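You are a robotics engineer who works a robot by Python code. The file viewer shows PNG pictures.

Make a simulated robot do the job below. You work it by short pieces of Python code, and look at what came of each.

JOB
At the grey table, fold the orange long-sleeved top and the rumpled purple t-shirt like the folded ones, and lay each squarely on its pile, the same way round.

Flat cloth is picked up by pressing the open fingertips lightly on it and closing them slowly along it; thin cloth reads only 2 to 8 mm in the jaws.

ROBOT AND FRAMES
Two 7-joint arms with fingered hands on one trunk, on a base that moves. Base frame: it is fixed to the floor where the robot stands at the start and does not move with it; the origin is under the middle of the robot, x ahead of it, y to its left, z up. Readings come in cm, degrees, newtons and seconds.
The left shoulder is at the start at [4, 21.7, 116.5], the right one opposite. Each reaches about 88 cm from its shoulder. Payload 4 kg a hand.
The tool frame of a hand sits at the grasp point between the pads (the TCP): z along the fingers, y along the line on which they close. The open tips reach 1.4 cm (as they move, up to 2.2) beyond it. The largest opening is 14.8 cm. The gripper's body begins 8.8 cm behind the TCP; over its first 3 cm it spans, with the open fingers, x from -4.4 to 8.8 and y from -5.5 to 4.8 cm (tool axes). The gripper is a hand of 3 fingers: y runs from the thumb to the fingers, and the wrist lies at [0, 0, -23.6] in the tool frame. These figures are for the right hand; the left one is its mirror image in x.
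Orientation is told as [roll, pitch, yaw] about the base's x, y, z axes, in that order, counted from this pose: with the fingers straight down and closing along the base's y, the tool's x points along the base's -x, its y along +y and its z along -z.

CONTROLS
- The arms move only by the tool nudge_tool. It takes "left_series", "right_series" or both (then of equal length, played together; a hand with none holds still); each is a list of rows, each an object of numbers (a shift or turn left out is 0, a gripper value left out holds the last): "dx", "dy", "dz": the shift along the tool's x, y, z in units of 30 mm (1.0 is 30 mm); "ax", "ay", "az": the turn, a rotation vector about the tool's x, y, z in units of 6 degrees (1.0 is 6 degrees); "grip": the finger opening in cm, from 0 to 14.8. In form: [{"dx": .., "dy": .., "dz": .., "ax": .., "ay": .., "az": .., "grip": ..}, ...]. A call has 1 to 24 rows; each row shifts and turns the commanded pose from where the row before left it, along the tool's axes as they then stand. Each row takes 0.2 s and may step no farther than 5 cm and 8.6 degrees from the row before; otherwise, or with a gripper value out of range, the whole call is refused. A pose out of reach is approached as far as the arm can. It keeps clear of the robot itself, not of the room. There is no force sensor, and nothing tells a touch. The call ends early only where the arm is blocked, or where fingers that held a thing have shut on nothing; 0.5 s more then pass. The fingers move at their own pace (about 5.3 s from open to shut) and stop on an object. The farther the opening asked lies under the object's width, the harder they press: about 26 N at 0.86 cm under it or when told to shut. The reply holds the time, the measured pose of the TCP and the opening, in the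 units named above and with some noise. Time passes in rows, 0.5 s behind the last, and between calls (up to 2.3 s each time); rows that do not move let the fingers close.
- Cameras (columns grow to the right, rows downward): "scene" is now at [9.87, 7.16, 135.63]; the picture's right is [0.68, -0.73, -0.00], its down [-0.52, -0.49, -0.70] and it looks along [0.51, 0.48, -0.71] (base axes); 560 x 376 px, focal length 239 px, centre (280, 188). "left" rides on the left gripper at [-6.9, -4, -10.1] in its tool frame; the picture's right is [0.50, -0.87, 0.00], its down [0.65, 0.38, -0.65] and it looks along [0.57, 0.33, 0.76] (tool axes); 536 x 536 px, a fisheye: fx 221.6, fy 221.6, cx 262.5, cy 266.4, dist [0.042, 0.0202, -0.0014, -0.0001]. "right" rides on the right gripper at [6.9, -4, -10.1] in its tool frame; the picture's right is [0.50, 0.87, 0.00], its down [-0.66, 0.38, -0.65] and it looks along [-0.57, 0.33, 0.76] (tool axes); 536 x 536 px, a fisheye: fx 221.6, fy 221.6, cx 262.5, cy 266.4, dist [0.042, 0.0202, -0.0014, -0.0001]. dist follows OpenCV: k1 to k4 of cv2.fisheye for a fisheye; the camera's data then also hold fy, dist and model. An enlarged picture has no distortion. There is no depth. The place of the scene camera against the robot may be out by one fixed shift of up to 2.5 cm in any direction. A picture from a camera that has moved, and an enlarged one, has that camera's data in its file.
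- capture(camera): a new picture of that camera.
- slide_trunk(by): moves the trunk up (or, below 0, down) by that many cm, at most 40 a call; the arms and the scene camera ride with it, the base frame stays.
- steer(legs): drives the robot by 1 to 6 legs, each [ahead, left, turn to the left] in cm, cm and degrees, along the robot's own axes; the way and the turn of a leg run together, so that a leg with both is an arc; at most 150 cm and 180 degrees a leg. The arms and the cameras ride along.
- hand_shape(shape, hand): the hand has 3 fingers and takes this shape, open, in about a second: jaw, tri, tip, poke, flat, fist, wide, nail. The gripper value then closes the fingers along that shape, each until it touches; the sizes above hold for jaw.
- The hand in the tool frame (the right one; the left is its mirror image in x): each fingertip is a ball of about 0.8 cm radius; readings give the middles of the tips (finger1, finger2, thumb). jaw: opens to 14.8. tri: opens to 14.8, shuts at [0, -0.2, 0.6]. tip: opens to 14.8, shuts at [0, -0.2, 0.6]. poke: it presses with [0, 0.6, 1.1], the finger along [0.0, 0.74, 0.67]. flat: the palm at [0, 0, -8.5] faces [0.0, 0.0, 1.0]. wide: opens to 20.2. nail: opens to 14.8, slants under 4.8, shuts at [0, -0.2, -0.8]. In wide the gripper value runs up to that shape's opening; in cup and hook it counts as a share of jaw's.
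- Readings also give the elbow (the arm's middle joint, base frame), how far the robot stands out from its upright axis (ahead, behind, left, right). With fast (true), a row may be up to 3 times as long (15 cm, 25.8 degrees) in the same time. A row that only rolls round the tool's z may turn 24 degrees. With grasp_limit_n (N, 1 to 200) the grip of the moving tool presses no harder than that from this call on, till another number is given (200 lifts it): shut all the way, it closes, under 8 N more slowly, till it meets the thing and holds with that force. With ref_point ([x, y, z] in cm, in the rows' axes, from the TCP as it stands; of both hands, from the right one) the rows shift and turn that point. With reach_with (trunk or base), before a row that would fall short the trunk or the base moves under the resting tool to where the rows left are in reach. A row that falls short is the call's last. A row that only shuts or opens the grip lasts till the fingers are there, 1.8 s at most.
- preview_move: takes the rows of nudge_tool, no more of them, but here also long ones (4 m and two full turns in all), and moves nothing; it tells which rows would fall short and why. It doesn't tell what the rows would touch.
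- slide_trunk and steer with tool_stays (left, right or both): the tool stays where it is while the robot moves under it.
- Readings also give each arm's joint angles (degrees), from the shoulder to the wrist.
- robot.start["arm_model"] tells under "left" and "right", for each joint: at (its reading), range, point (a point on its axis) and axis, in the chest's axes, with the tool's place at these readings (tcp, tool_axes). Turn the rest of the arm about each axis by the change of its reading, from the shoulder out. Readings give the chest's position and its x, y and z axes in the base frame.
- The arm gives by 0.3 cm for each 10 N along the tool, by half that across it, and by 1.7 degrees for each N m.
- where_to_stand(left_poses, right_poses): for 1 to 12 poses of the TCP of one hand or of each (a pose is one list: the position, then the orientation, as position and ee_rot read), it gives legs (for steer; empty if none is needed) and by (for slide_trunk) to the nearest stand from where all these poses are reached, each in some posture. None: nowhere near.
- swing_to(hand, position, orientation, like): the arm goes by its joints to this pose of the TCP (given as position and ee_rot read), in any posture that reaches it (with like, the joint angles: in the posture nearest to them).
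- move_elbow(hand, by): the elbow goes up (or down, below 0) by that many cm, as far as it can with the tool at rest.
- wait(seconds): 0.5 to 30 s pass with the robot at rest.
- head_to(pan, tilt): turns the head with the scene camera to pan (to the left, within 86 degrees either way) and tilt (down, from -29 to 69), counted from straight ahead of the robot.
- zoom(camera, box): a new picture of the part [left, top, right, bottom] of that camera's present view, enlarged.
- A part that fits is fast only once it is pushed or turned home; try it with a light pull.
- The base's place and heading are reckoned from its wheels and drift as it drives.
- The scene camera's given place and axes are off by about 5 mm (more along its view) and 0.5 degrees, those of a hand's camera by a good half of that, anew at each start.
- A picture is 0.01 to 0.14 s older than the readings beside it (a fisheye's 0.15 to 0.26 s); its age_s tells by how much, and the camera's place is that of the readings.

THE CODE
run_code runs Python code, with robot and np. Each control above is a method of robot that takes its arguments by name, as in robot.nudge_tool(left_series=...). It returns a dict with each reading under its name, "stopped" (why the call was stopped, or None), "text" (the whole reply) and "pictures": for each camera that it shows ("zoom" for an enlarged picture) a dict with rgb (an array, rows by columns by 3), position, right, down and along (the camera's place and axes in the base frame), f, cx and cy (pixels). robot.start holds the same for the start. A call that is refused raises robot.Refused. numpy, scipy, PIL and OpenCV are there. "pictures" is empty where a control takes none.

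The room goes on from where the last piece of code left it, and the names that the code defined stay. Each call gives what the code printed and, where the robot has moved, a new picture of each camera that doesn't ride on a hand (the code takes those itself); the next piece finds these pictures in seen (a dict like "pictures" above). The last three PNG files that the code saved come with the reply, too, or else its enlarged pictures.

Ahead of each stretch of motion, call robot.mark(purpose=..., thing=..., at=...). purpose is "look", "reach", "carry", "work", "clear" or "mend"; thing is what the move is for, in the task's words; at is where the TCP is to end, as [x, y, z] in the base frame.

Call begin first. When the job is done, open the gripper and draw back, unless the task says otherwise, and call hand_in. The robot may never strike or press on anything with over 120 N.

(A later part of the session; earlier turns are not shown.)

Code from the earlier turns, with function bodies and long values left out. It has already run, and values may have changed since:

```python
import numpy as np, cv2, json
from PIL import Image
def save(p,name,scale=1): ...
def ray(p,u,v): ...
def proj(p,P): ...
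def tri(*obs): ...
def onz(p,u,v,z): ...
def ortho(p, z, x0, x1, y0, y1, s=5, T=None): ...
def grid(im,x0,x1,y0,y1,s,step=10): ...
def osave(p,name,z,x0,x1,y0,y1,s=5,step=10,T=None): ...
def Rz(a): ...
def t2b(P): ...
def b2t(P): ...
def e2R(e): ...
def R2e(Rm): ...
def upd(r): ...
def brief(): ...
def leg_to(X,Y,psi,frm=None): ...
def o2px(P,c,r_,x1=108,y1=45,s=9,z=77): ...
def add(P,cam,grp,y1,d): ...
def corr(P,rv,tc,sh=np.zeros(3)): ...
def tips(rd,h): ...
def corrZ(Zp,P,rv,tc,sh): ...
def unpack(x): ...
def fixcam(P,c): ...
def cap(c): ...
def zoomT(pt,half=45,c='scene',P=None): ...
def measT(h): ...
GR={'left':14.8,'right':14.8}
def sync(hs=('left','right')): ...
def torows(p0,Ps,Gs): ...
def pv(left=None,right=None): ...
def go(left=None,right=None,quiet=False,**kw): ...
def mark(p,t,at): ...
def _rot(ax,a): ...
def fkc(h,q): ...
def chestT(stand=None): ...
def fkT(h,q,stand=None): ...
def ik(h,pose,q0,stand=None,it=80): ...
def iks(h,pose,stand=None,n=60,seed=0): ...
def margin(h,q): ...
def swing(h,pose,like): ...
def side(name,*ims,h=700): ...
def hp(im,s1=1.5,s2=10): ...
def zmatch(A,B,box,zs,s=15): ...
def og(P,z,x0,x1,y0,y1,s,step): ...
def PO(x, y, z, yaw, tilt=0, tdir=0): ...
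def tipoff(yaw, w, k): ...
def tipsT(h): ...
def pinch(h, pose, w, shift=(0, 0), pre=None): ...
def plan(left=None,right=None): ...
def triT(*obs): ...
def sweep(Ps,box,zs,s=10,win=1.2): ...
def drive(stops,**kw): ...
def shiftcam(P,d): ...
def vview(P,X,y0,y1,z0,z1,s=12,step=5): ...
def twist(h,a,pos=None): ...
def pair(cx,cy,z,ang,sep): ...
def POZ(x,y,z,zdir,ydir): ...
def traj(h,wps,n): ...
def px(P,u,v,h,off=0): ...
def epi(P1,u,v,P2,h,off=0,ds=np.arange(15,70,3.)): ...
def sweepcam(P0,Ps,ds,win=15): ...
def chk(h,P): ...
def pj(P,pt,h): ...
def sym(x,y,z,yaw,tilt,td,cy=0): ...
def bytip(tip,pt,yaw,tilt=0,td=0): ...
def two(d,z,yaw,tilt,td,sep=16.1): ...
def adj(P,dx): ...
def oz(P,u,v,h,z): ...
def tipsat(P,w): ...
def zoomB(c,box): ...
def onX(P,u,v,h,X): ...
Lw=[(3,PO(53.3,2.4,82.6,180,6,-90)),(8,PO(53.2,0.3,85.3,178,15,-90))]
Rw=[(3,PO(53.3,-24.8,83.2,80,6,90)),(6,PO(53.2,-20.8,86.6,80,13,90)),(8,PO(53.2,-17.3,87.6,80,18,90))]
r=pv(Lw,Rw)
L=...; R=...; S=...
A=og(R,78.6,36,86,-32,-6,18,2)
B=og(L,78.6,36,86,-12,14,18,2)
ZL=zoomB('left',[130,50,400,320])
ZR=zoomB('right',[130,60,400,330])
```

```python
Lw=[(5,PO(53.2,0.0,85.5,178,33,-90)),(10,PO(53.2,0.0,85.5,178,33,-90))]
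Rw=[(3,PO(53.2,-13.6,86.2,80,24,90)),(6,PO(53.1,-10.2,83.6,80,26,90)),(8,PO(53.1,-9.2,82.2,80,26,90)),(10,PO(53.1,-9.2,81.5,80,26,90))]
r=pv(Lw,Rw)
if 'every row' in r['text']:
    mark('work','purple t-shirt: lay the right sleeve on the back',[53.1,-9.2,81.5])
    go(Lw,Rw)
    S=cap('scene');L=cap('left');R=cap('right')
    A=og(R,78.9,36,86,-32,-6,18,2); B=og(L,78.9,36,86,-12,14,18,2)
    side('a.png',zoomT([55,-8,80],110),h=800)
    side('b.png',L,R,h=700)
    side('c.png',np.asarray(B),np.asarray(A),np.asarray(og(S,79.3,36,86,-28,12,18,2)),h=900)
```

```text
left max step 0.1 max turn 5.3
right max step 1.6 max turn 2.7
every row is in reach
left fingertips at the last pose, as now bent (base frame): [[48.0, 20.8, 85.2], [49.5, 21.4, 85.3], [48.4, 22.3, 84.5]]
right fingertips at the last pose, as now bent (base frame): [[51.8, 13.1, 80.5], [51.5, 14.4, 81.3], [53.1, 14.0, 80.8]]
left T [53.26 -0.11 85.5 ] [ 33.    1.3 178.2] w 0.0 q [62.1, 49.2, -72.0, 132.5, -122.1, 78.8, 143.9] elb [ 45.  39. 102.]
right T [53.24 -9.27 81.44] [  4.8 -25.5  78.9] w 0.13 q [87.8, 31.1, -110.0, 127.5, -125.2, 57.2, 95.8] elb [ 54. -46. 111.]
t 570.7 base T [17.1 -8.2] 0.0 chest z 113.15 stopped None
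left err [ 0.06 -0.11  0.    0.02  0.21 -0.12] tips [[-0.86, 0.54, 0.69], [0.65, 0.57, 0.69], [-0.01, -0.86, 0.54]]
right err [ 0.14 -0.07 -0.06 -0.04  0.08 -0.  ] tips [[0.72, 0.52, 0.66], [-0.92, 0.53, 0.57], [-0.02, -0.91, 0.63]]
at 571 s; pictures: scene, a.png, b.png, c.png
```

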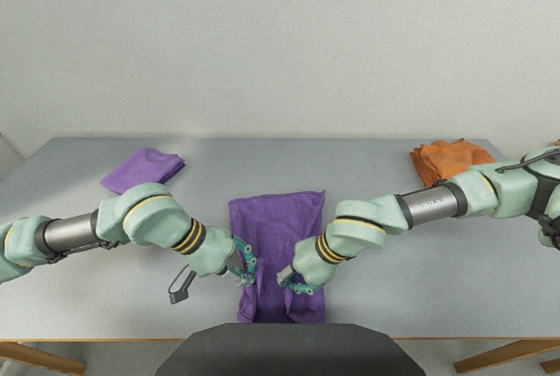

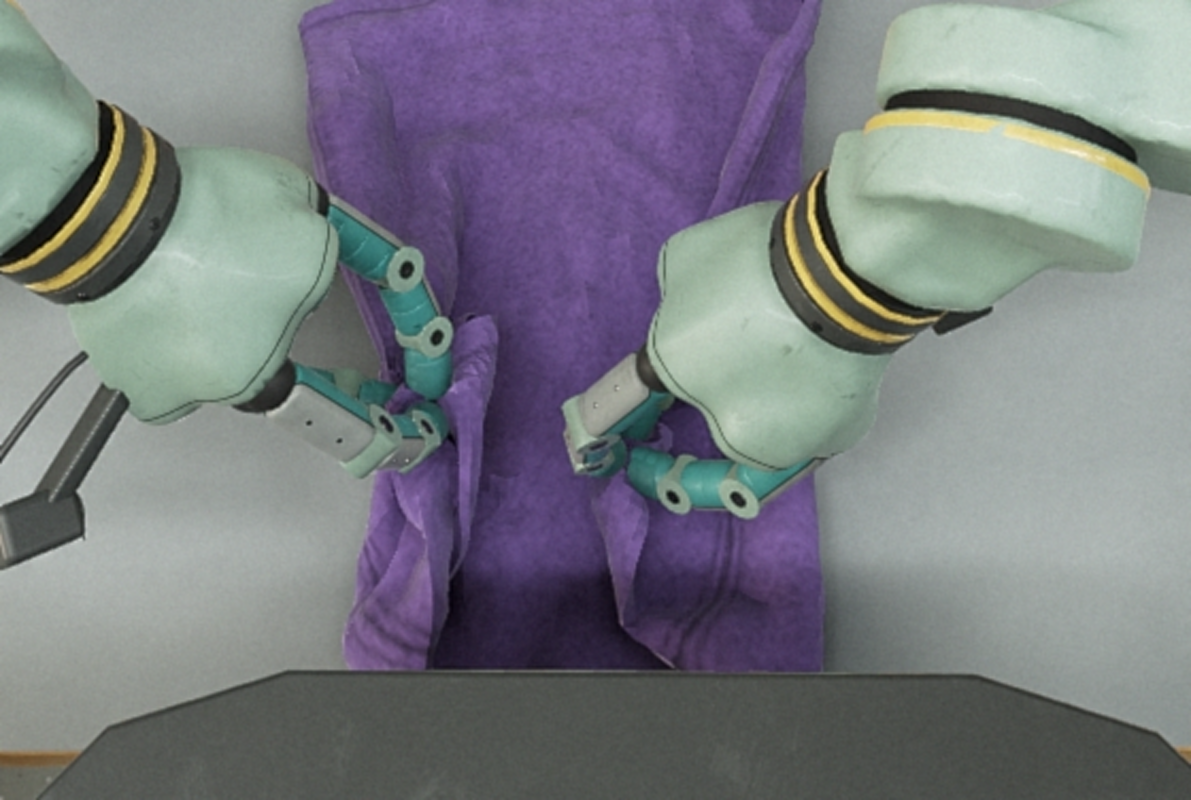

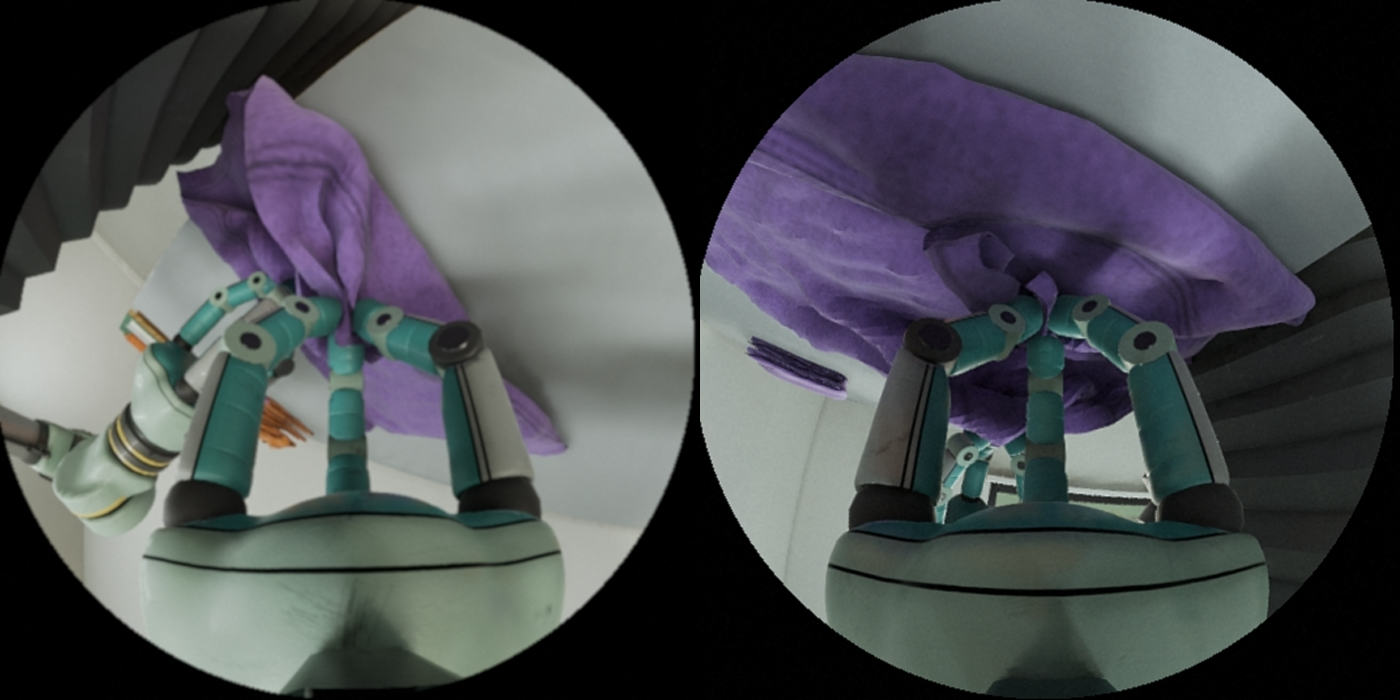

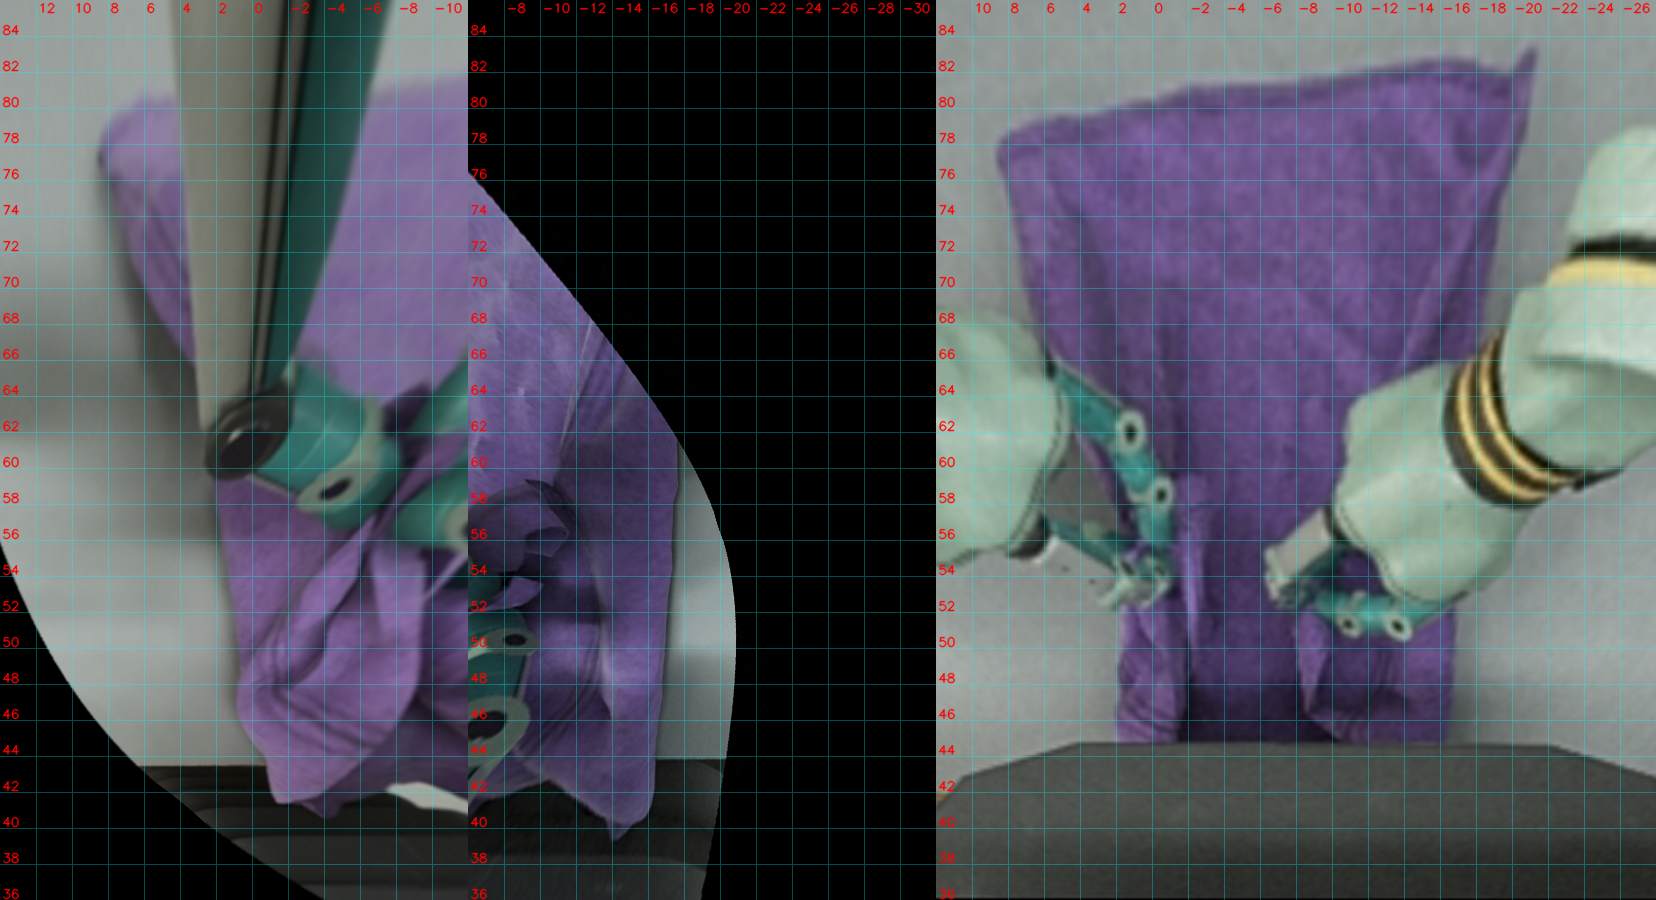

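```python
Rw=[(2,PO(53.1,-9.5,81.6,80,26,90),1.5),(6,PO(53.1,-9.9,82.8,80,22,90),3.2),(10,PO(54.5,-13.5,88,70,18,90),3.6),(16,PO(66,-21,91,35,8,90),4.0),(22,PO(76.5,-21.5,88,0,0,90),4.0)]
Lw=[(9,PO(53.2,0.0,85.5,178,33,-90)),(15,PO(53.1,-2.4,84.3,178,27,-90)),(19,PO(53.0,-3.8,82.6,178,22,-90)),(22,PO(53.0,-3.9,81.8,178,20,-90))]
r=pv(Lw,Rw)
if 'every row' in r['text']:
    mark('work','purple t-shirt: lay the left sleeve on the back',[53.0,-3.9,81.8])
    go(Lw,Rw)
    S=cap('scene');L=cap('left');R=cap('right')
    A=og(R,78.9,36,86,-32,-6,18,2); B=og(L,78.9,36,86,-12,14,18,2)
    side('a.png',zoomT([58,-8,80],110),h=800)
    side('b.png',L,R,h=700)
    side('c.png',np.asarray(B),np.asarray(A),np.asarray(og(S,79.3,36,86,-28,12,18,2)),h=900)
```

```text
left max step 0.6 max turn 1.4
right max step 2.8 max turn 7.9
every row is in reach
left fingertips at the last pose, as now bent (base frame): [[49.4, 17.3, 81.3], [50.9, 17.8, 81.4], [49.7, 18.9, 80.9]]
right fingertips at the last pose, as now bent (base frame): [[77.8, 12.2, 87.3], [79.2, 12.9, 87.4], [79.1, 11.2, 87.4]]
left T [53.06 -4.15 81.77] [ 20.1   0.7 178.1] w 0.0 q [68.3, 34.7, -83.4, 129.4, -135.9, 91.3, 153.7] elb [ 51.  32. 102.]
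right T [ 76.58 -21.6   87.96] [0.2 0.3 0.2] w 3.88 q [100.6, 20.3, -113.5, 73.1, -100.0, 88.3, 112.3] elb [ 56. -40. 119.]
t 575.6 base T [17.1 -8.2] 0.0 chest z 113.22 stopped None
left err [ 0.06 -0.25 -0.03  0.11  0.02 -0.02] tips [[-0.86, 0.54, 0.69], [0.65, 0.57, 0.69], [-0.01, -0.86, 0.54]]
right err [ 0.08 -0.1  -0.04  0.2   0.3   0.2 ] tips [[2.37, 1.39, 0.57], [-2.38, 1.3, 0.63], [0.04, -2.7, 0.51]]
at 576 s; pictures: scene, a.png, b.png, c.png
```

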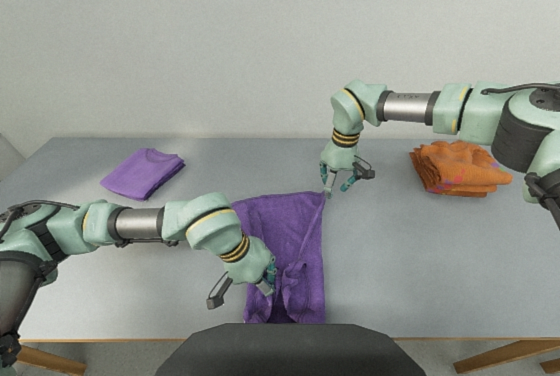

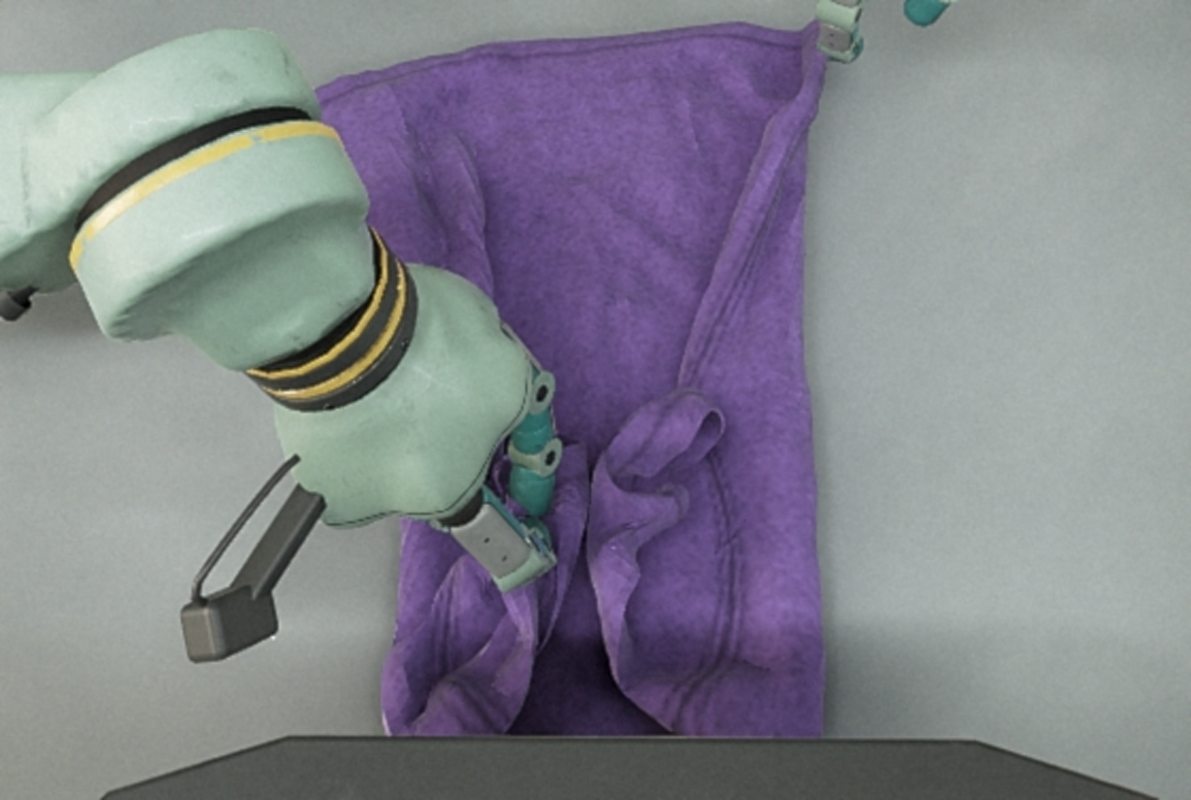

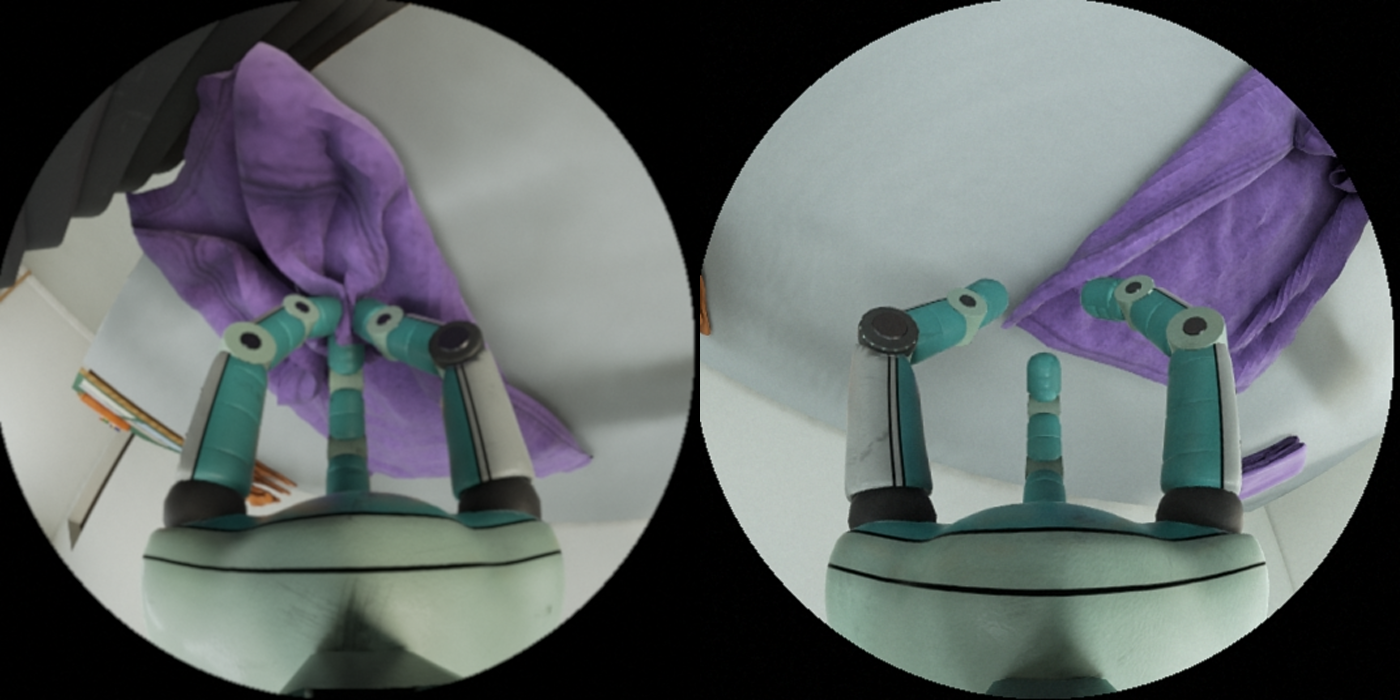

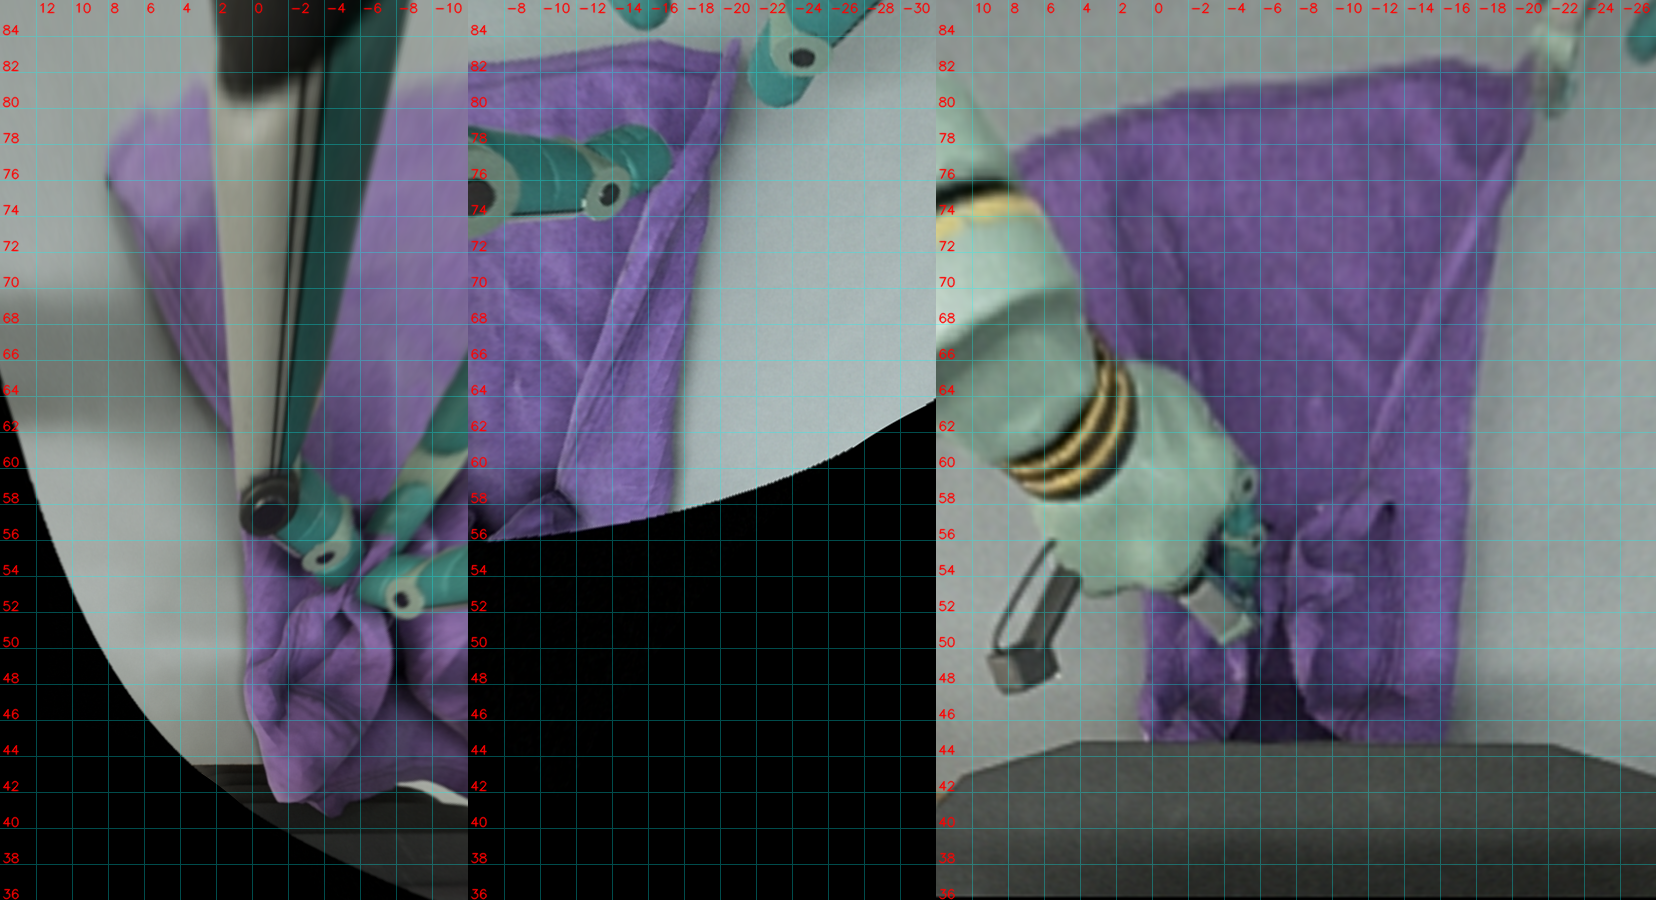

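```python
Lw=[(2,PO(53.0,-3.9,81.9,178,20,-90),1.5),(6,PO(53.0,-3.7,83.0,178,16,-90),3.2),(10,PO(54.5,-1.5,88.5,178,12,-90),3.6),(15,PO(64,5.5,91,180,6,-90),4.0),(20,PO(73,8,88,180,0,-90),4.0)]
r=pv(Lw,None)
if 'every row' in r['text']:
    mark('reach','purple t-shirt: left hem corner',[73,8,88])
    go(Lw,None)
    S=cap('scene');L=cap('left');R=cap('right')
    A=og(R,78.9,56,90,-28,-2,24,2); B=og(L,78.9,56,90,-10,16,24,2)
    side('a.png',zoomT([60,-8,80],110),h=800)
    side('b.png',L,R,h=700)
    side('c.png',np.asarray(B),np.asarray(A),np.asarray(og(S,79.0,36,86,-28,12,18,2)),h=850)
```

```text
left max step 2.9 max turn 1.6
every row is in reach
left fingertips at the last pose, as now bent (base frame): [[62.6, 36.6, 87.3], [64.1, 37.2, 87.3], [62.9, 38.2, 87.4]]
left T [73.03  7.74 87.97] [  0.2  -0.3 179.9] w 3.85 q [89.8, 30.1, -92.2, 85.9, -123.6, 106.1, 112.3] elb [ 54.  29. 113.]
right T [ 76.6  -21.61  87.96] [0.2 0.1 0.2] w 3.88 q [100.7, 20.4, -113.5, 73.4, -100.1, 88.2, 112.5] elb [ 56. -40. 119.]
t 580.7 base T [17.1 -8.2] 0.0 chest z 113.22 stopped None
left err [ 0.03 -0.26 -0.03  0.2  -0.3  -0.1 ] tips [[-2.37, 1.37, 0.56], [2.4, 1.4, 0.66], [0.0, -2.82, 0.57]]
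at 581 s; pictures: scene, a.png, b.png, c.png
```

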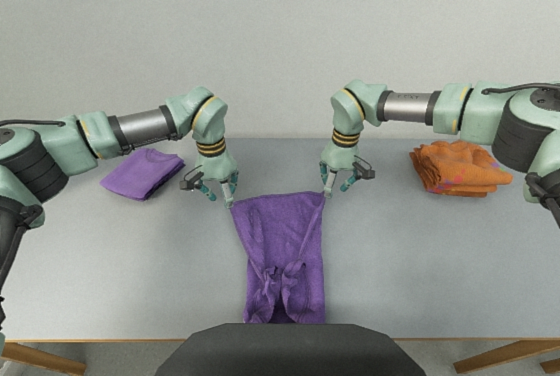

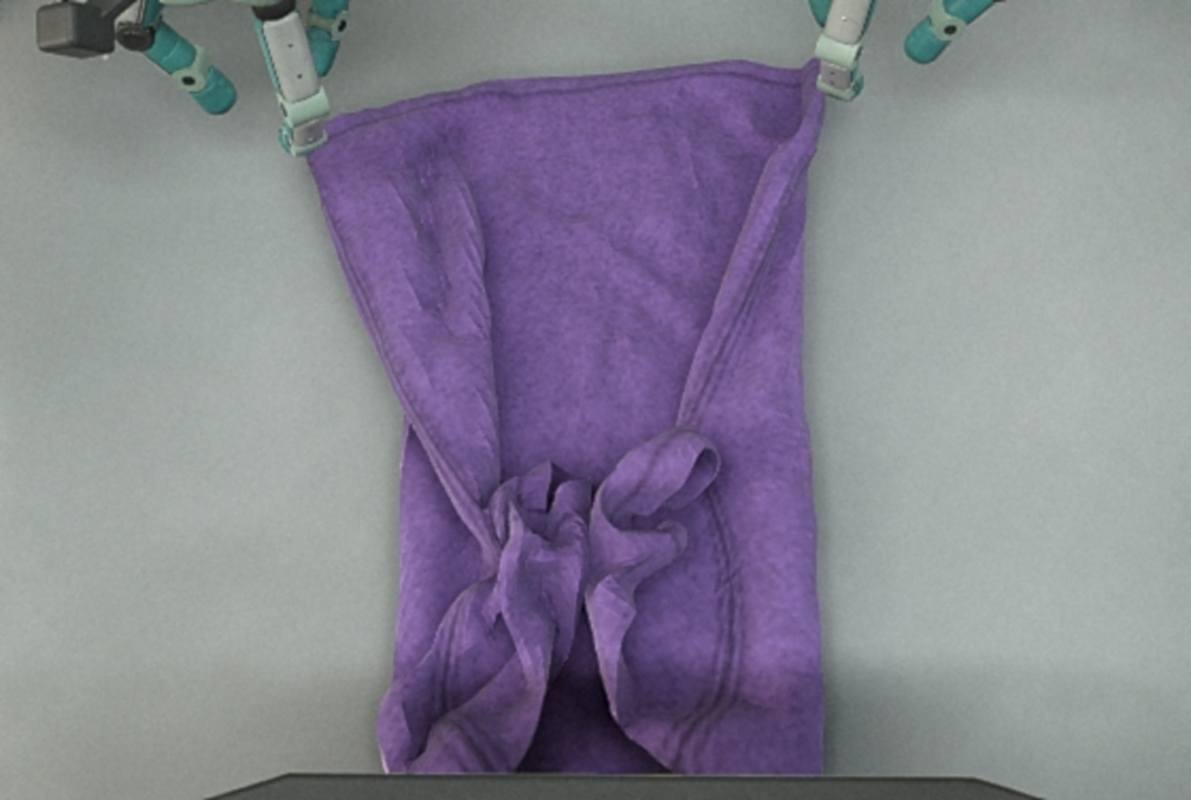

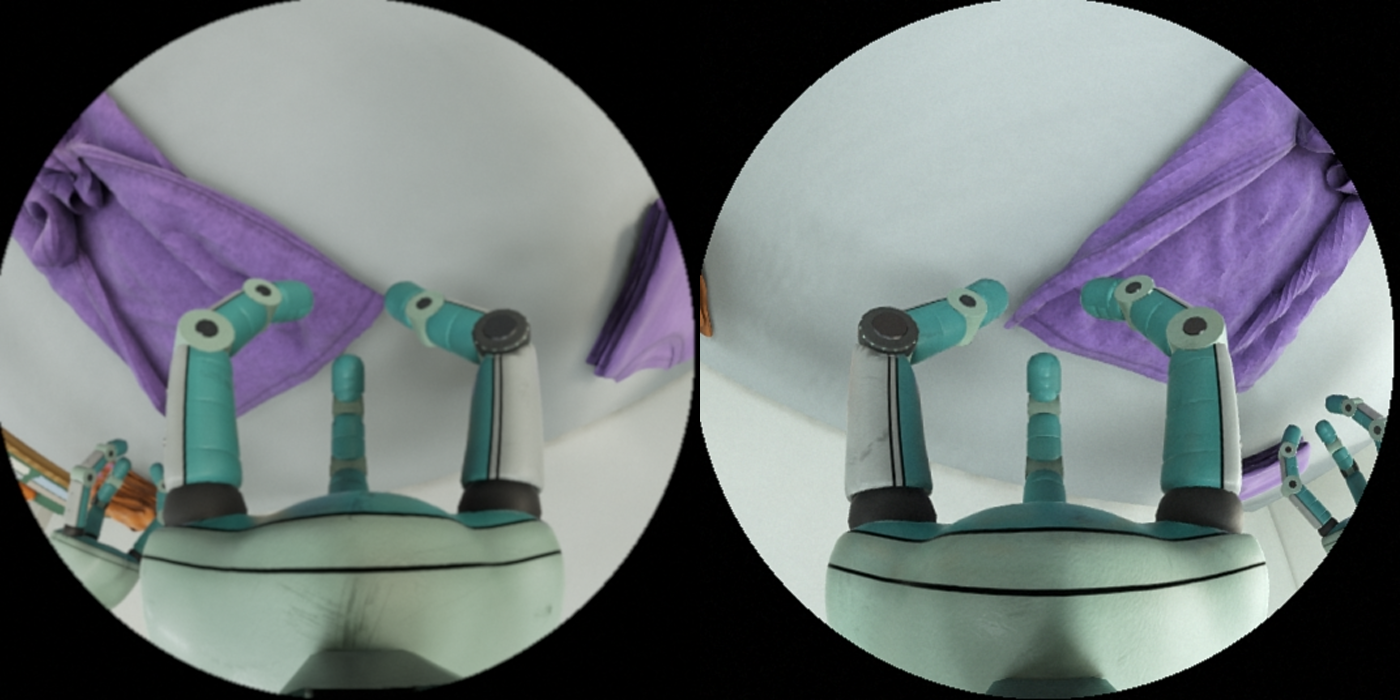

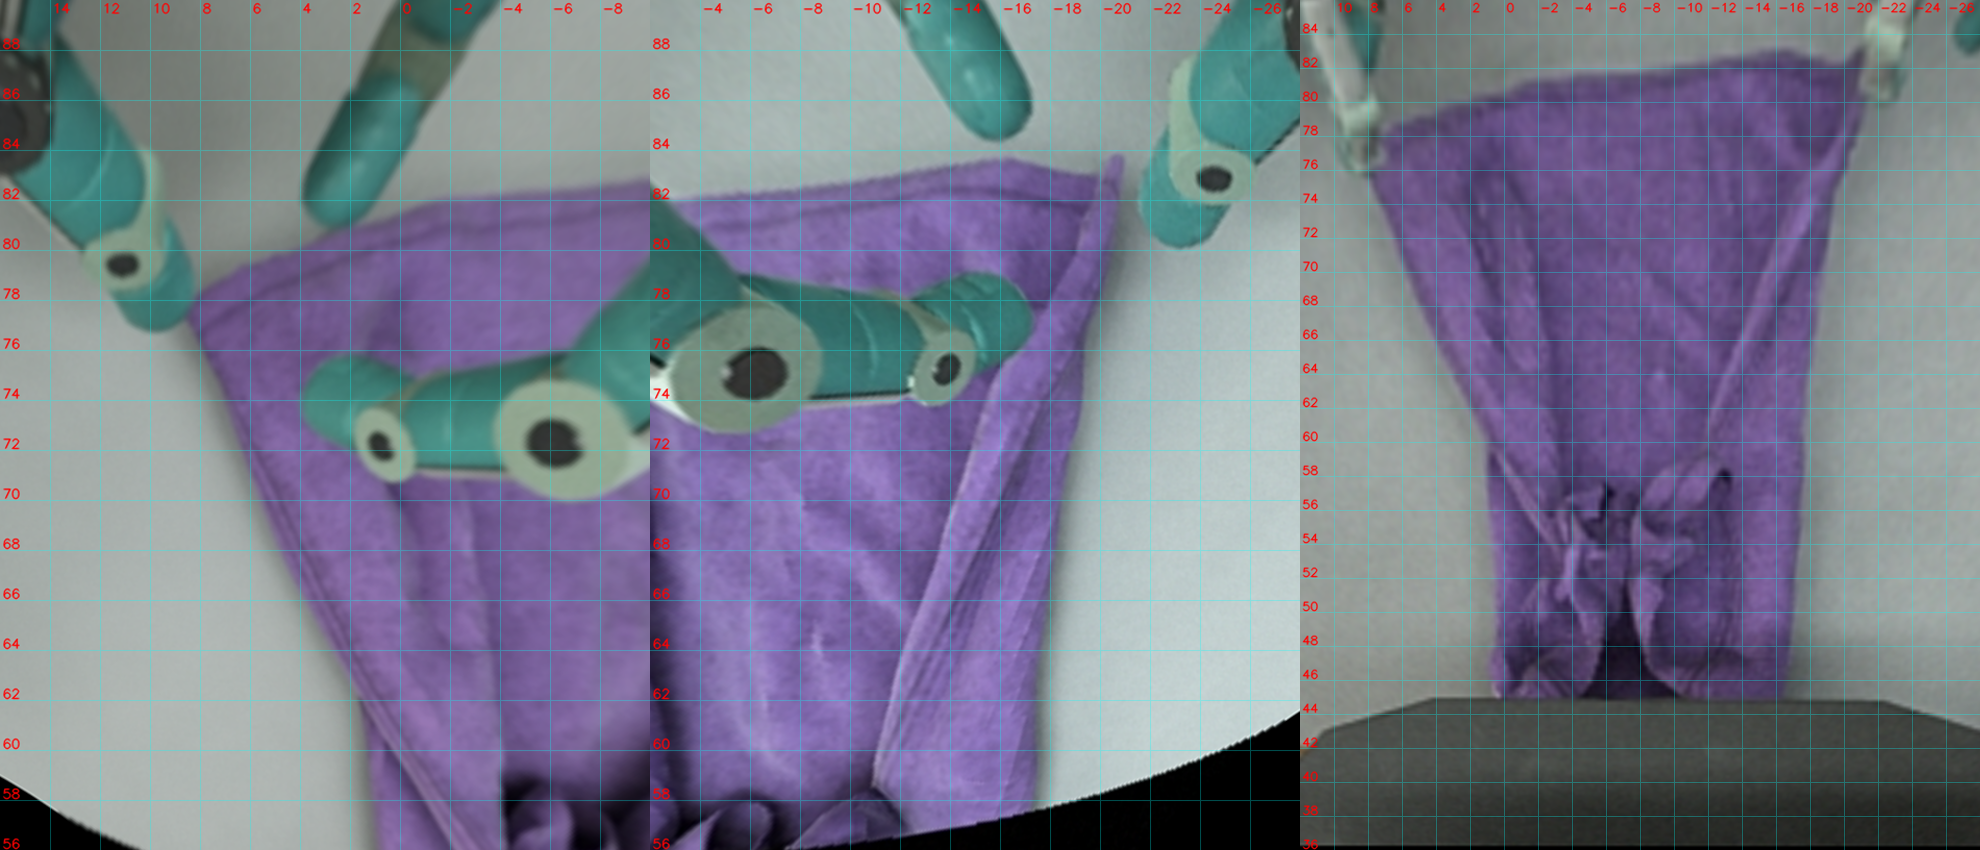

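```python
ZR=zoomT([80,-19,79],55,'right'); ZL=zoomT([75,6,79],55,'left'); ZS=zoomT([79,-18,79],30); ZS2=zoomT([75,4,79],30)
side('a.png',ZL,ZR,h=750); side('b.png',ZS2,ZS,h=550)
```

```text
at 581 s; pictures: a.png, b.png
```

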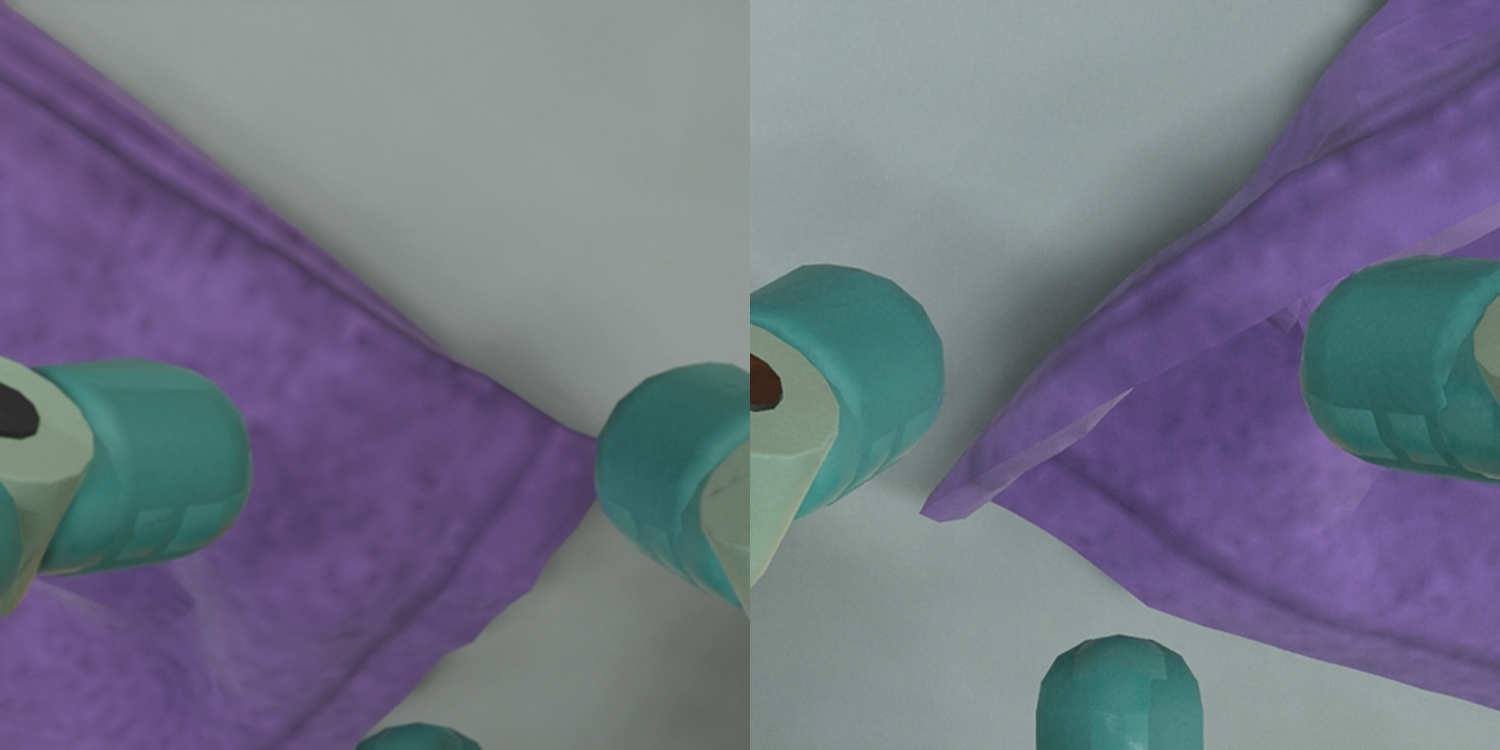

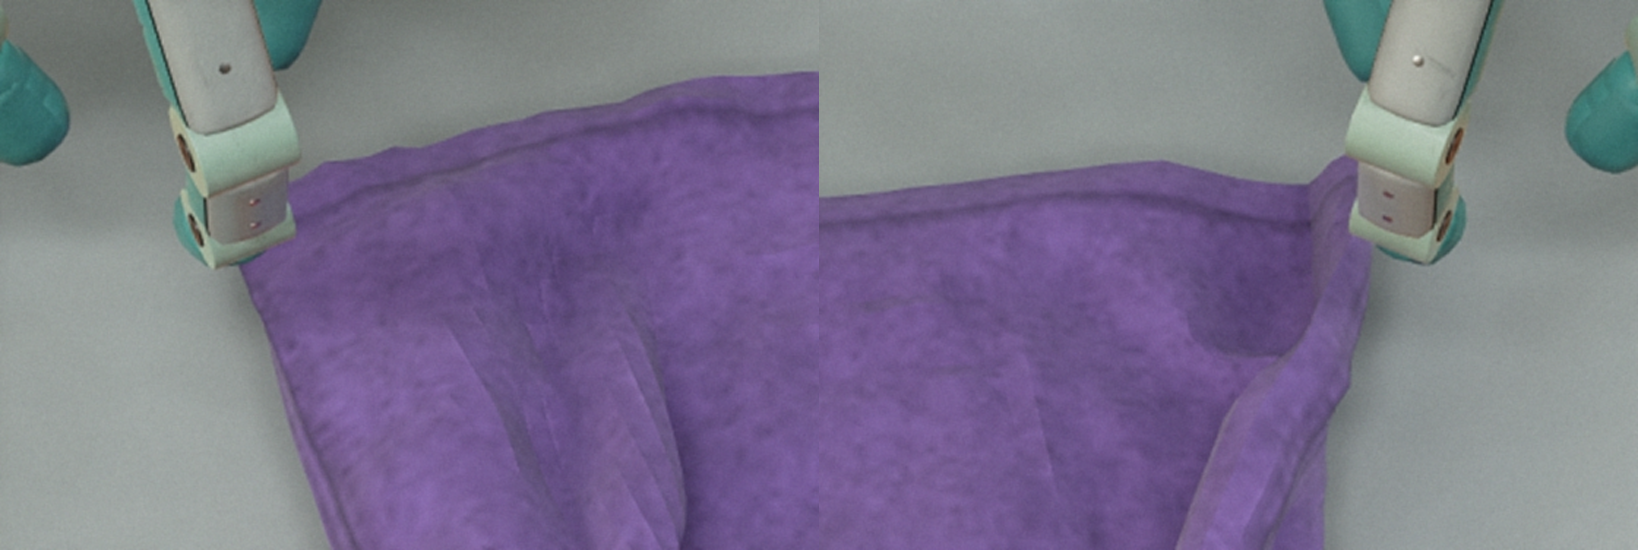

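```python
print(triT(px(ZR,1150,605,750,750),px(ZS,1165,160,550,819)))
print(triT(px(ZR,922,512,750,750),px(ZS,1356,150,550,819)))
print(triT(px(ZR,1290,315,750,750),px(ZS,1285,358,550,819)))
for z in (78.5,79.5,80.5,81.5):
    print(z,'R tip',oz(ZR,922-750,512,750,z),'R edge',oz(ZR,1135-750,388,750,z),oz(ZR,1290-750,310,750,z),'R outer',oz(ZR,1100-750,315,750,z),'| S tip',oz(ZS,1356-819,150,550,z),'S inner',oz(ZS,1312-819,320,550,z),'S outer',oz(ZS,1367-819,290,550,z))
print('L corner',oz(ZL,610,460,750,78.6),oz(ZL,490,380,750,78.6),oz(ZL,300,215,750,78.6),oz(ZL,470,645,750,78.6))
print(b2t(ZR['position']),b2t(ZS['position']))
```

```text
(array([ 82.9, -16.8,  79.4]), [0.31, 0.31])
(array([ 82.8, -21.2,  79.9]), [0.27, 0.27])
(array([ 76.4, -18.5,  80.2]), [0.62, 0.62])
78.5 R tip [ 84.1 -20.7  78.5] R edge [ 80.1 -18.8  78.5] [ 77.6 -17.4  78.5] R outer [ 79.2 -20.   78.5] | S tip [ 83.8 -21.6  78.5] S inner [ 78.3 -19.9  78.5] S outer [ 79.3 -21.3  78.5]
79.5 R tip [ 83.4 -21.   79.5] R edge [ 79.5 -19.1  79.5] [ 77.2 -17.8  79.5] R outer [ 78.7 -20.2  79.5] | S tip [ 82.8 -21.3  79.5] S inner [ 77.5 -19.6  79.5] S outer [ 78.4 -21.   79.5]
80.5 R tip [ 82.6 -21.2  80.5] R edge [ 79.  -19.5  80.5] [ 76.8 -18.2  80.5] R outer [ 78.2 -20.5  80.5] | S tip [ 81.8 -21.1  80.5] S inner [ 76.6 -19.4  80.5] S outer [ 77.5 -20.7  80.5]
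81.5 R tip [ 81.9 -21.4  81.5] R edge [ 78.5 -19.8  81.5] [ 76.4 -18.6  81.5] R outer [ 77.7 -20.8  81.5] | S tip [ 80.9 -20.8  81.5] S inner [ 75.7 -19.2  81.5] S outer [ 76.6 -20.5  81.5]
L corner [78.   8.6 78.6] [75.7  7.6 78.6] [72.1  6.4 78.6] [80.2  4.8 78.6]
[ 69.5211399  -25.39879764  98.34889267] [ 30.02526819  -6.69397406 134.10147869]
at 581 s; pictures: none, as the robot has not moved
```

```python
PL=PO(75.5,6.9,79.45,200); PR=PO(80.6,-19.85,80.05,-20)
Lw=[(5,PO(75.4,7.0,82.8,200),3.6),(9,PL,3.6)]
Rw=[(5,PO(80.5,-19.9,83.2,-20),3.6),(9,PR,3.6)]
print(tipsat(PL,3.6),tipsat(PR,3.6))
r=pv(Lw,Rw)
if 'every row' in r['text']:
    mark('reach','purple t-shirt: hem corners',PL)
    go(Lw,Rw)
    ZL=zoomB('left',[170,150,370,350]); ZR=zoomB('right',[166,150,366,350])
    side('b.png',ZL,ZR,h=700)
    side('a.png',zoomT([74,-7,80],70),h=700)
```

```text
[[78.1  6.4 78.9]
 [73.8  4.9 78.9]
 [74.6  9.3 78.9]] [[ 78.9 -17.9  79.4]
 [ 83.2 -19.4  79.4]
 [ 79.7 -22.3  79.4]]
left max step 1.5 max turn 5.9
right max step 1.8 max turn 5.9
every row is in reach
left fingertips at the last pose, as now bent (base frame): [[65.2, 34.8, 78.9], [68.7, 38.1, 78.9], [64.0, 39.4, 78.9]]
right fingertips at the last pose, as now bent (base frame): [[79.2, 16.5, 79.4], [84.0, 16.9, 79.4], [82.0, 12.6, 79.4]]
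left T [75.59  6.65 79.72] [   0.3    0.  -160. ] w 3.59 q [79.8, 25.0, -89.9, 75.0, -128.8, 99.9, 129.8] elb [ 55.  26. 107.]
right T [ 80.75 -20.01  80.02] [  0.1   0.1 -19.7] w 3.55 q [89.7, 11.3, -113.0, 52.1, -100.3, 84.9, 123.5] elb [ 58. -34. 112.]
t 583.1 base T [17.1 -8.2] 0.0 chest z 113.23 stopped None
left err [ 0.09 -0.25  0.27  0.3   0.    0.  ] tips [[-2.2, 1.22, 0.47], [2.02, 1.33, 0.49], [0.01, -2.6, 0.57]]
right err [ 0.15 -0.16 -0.03  0.1   0.1   0.3 ] tips [[2.17, 1.32, 0.64], [-2.22, 1.23, 0.6], [-0.02, -2.47, 0.64]]
at 583 s; pictures: scene, b.png, a.png
```

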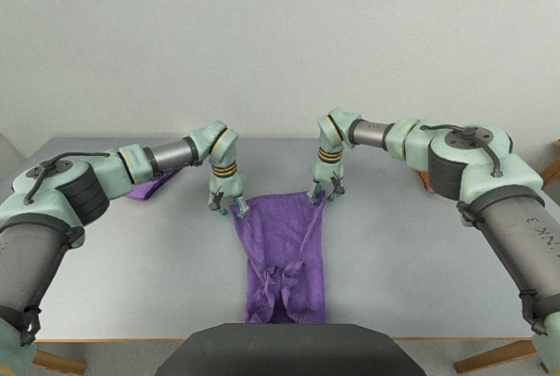

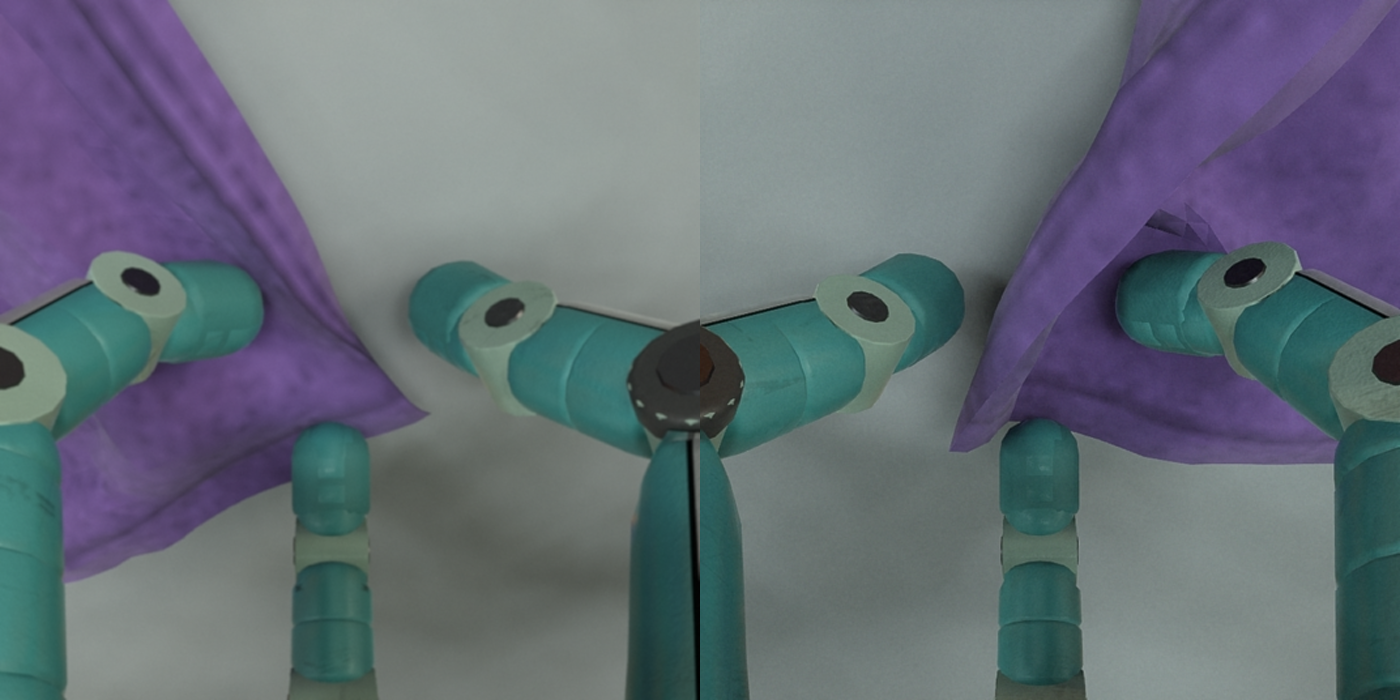

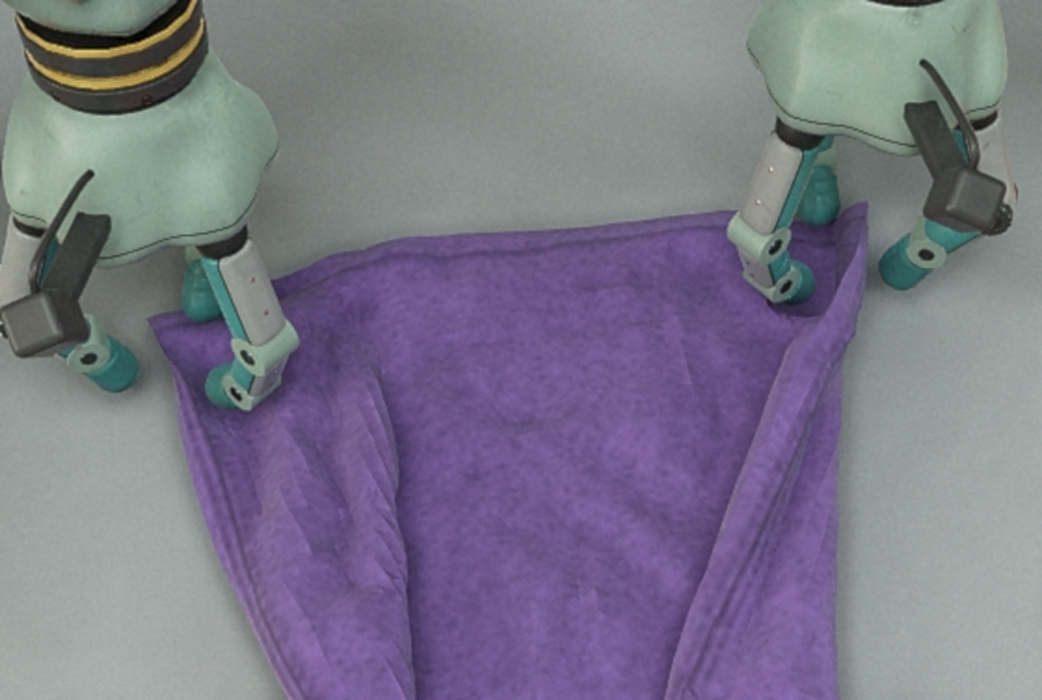

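```python
mark('work','purple t-shirt: pinch the hem corners',PL)
go(pinch('left',PL,3.6,(0.1,-0.55)),pinch('right',PR,3.6,(-0.4,0.1)))
GR['left']=0;GR['right']=0
ZL=zoomB('left',[170,150,370,350]); ZR=zoomB('right',[166,150,366,350])
side('b.png',ZL,ZR,h=700)
side('a.png',zoomT([74,-7,80],70),h=700)
```

```text
left T [75.72  6.15 79.8 ] [   0.3    0.  -159.9] w 0.0 q [79.9, 24.2, -90.0, 74.2, -128.7, 100.1, 129.8] elb [ 55.  26. 107.]
right T [ 80.36 -19.83  80.08] [  0.1   0.1 -19.7] w 0.0 q [89.9, 11.8, -112.9, 53.8, -100.5, 84.7, 124.9] elb [ 58. -35. 112.]
t 587.1 base T [17.1 -8.2] 0.0 chest z 113.23 stopped None
left err [ 0.12 -0.2   0.35  0.3   0.    0.1 ] tips [[-0.86, 0.64, 0.76], [0.95, 0.68, 0.55], [-0.03, -0.48, 0.69]]
right err [ 0.16 -0.08  0.03  0.1   0.1   0.3 ] tips [[0.66, 0.49, 0.67], [-0.72, 0.59, 0.79], [-0.04, -0.73, 0.68]]
at 587 s; pictures: scene, b.png, a.png
```

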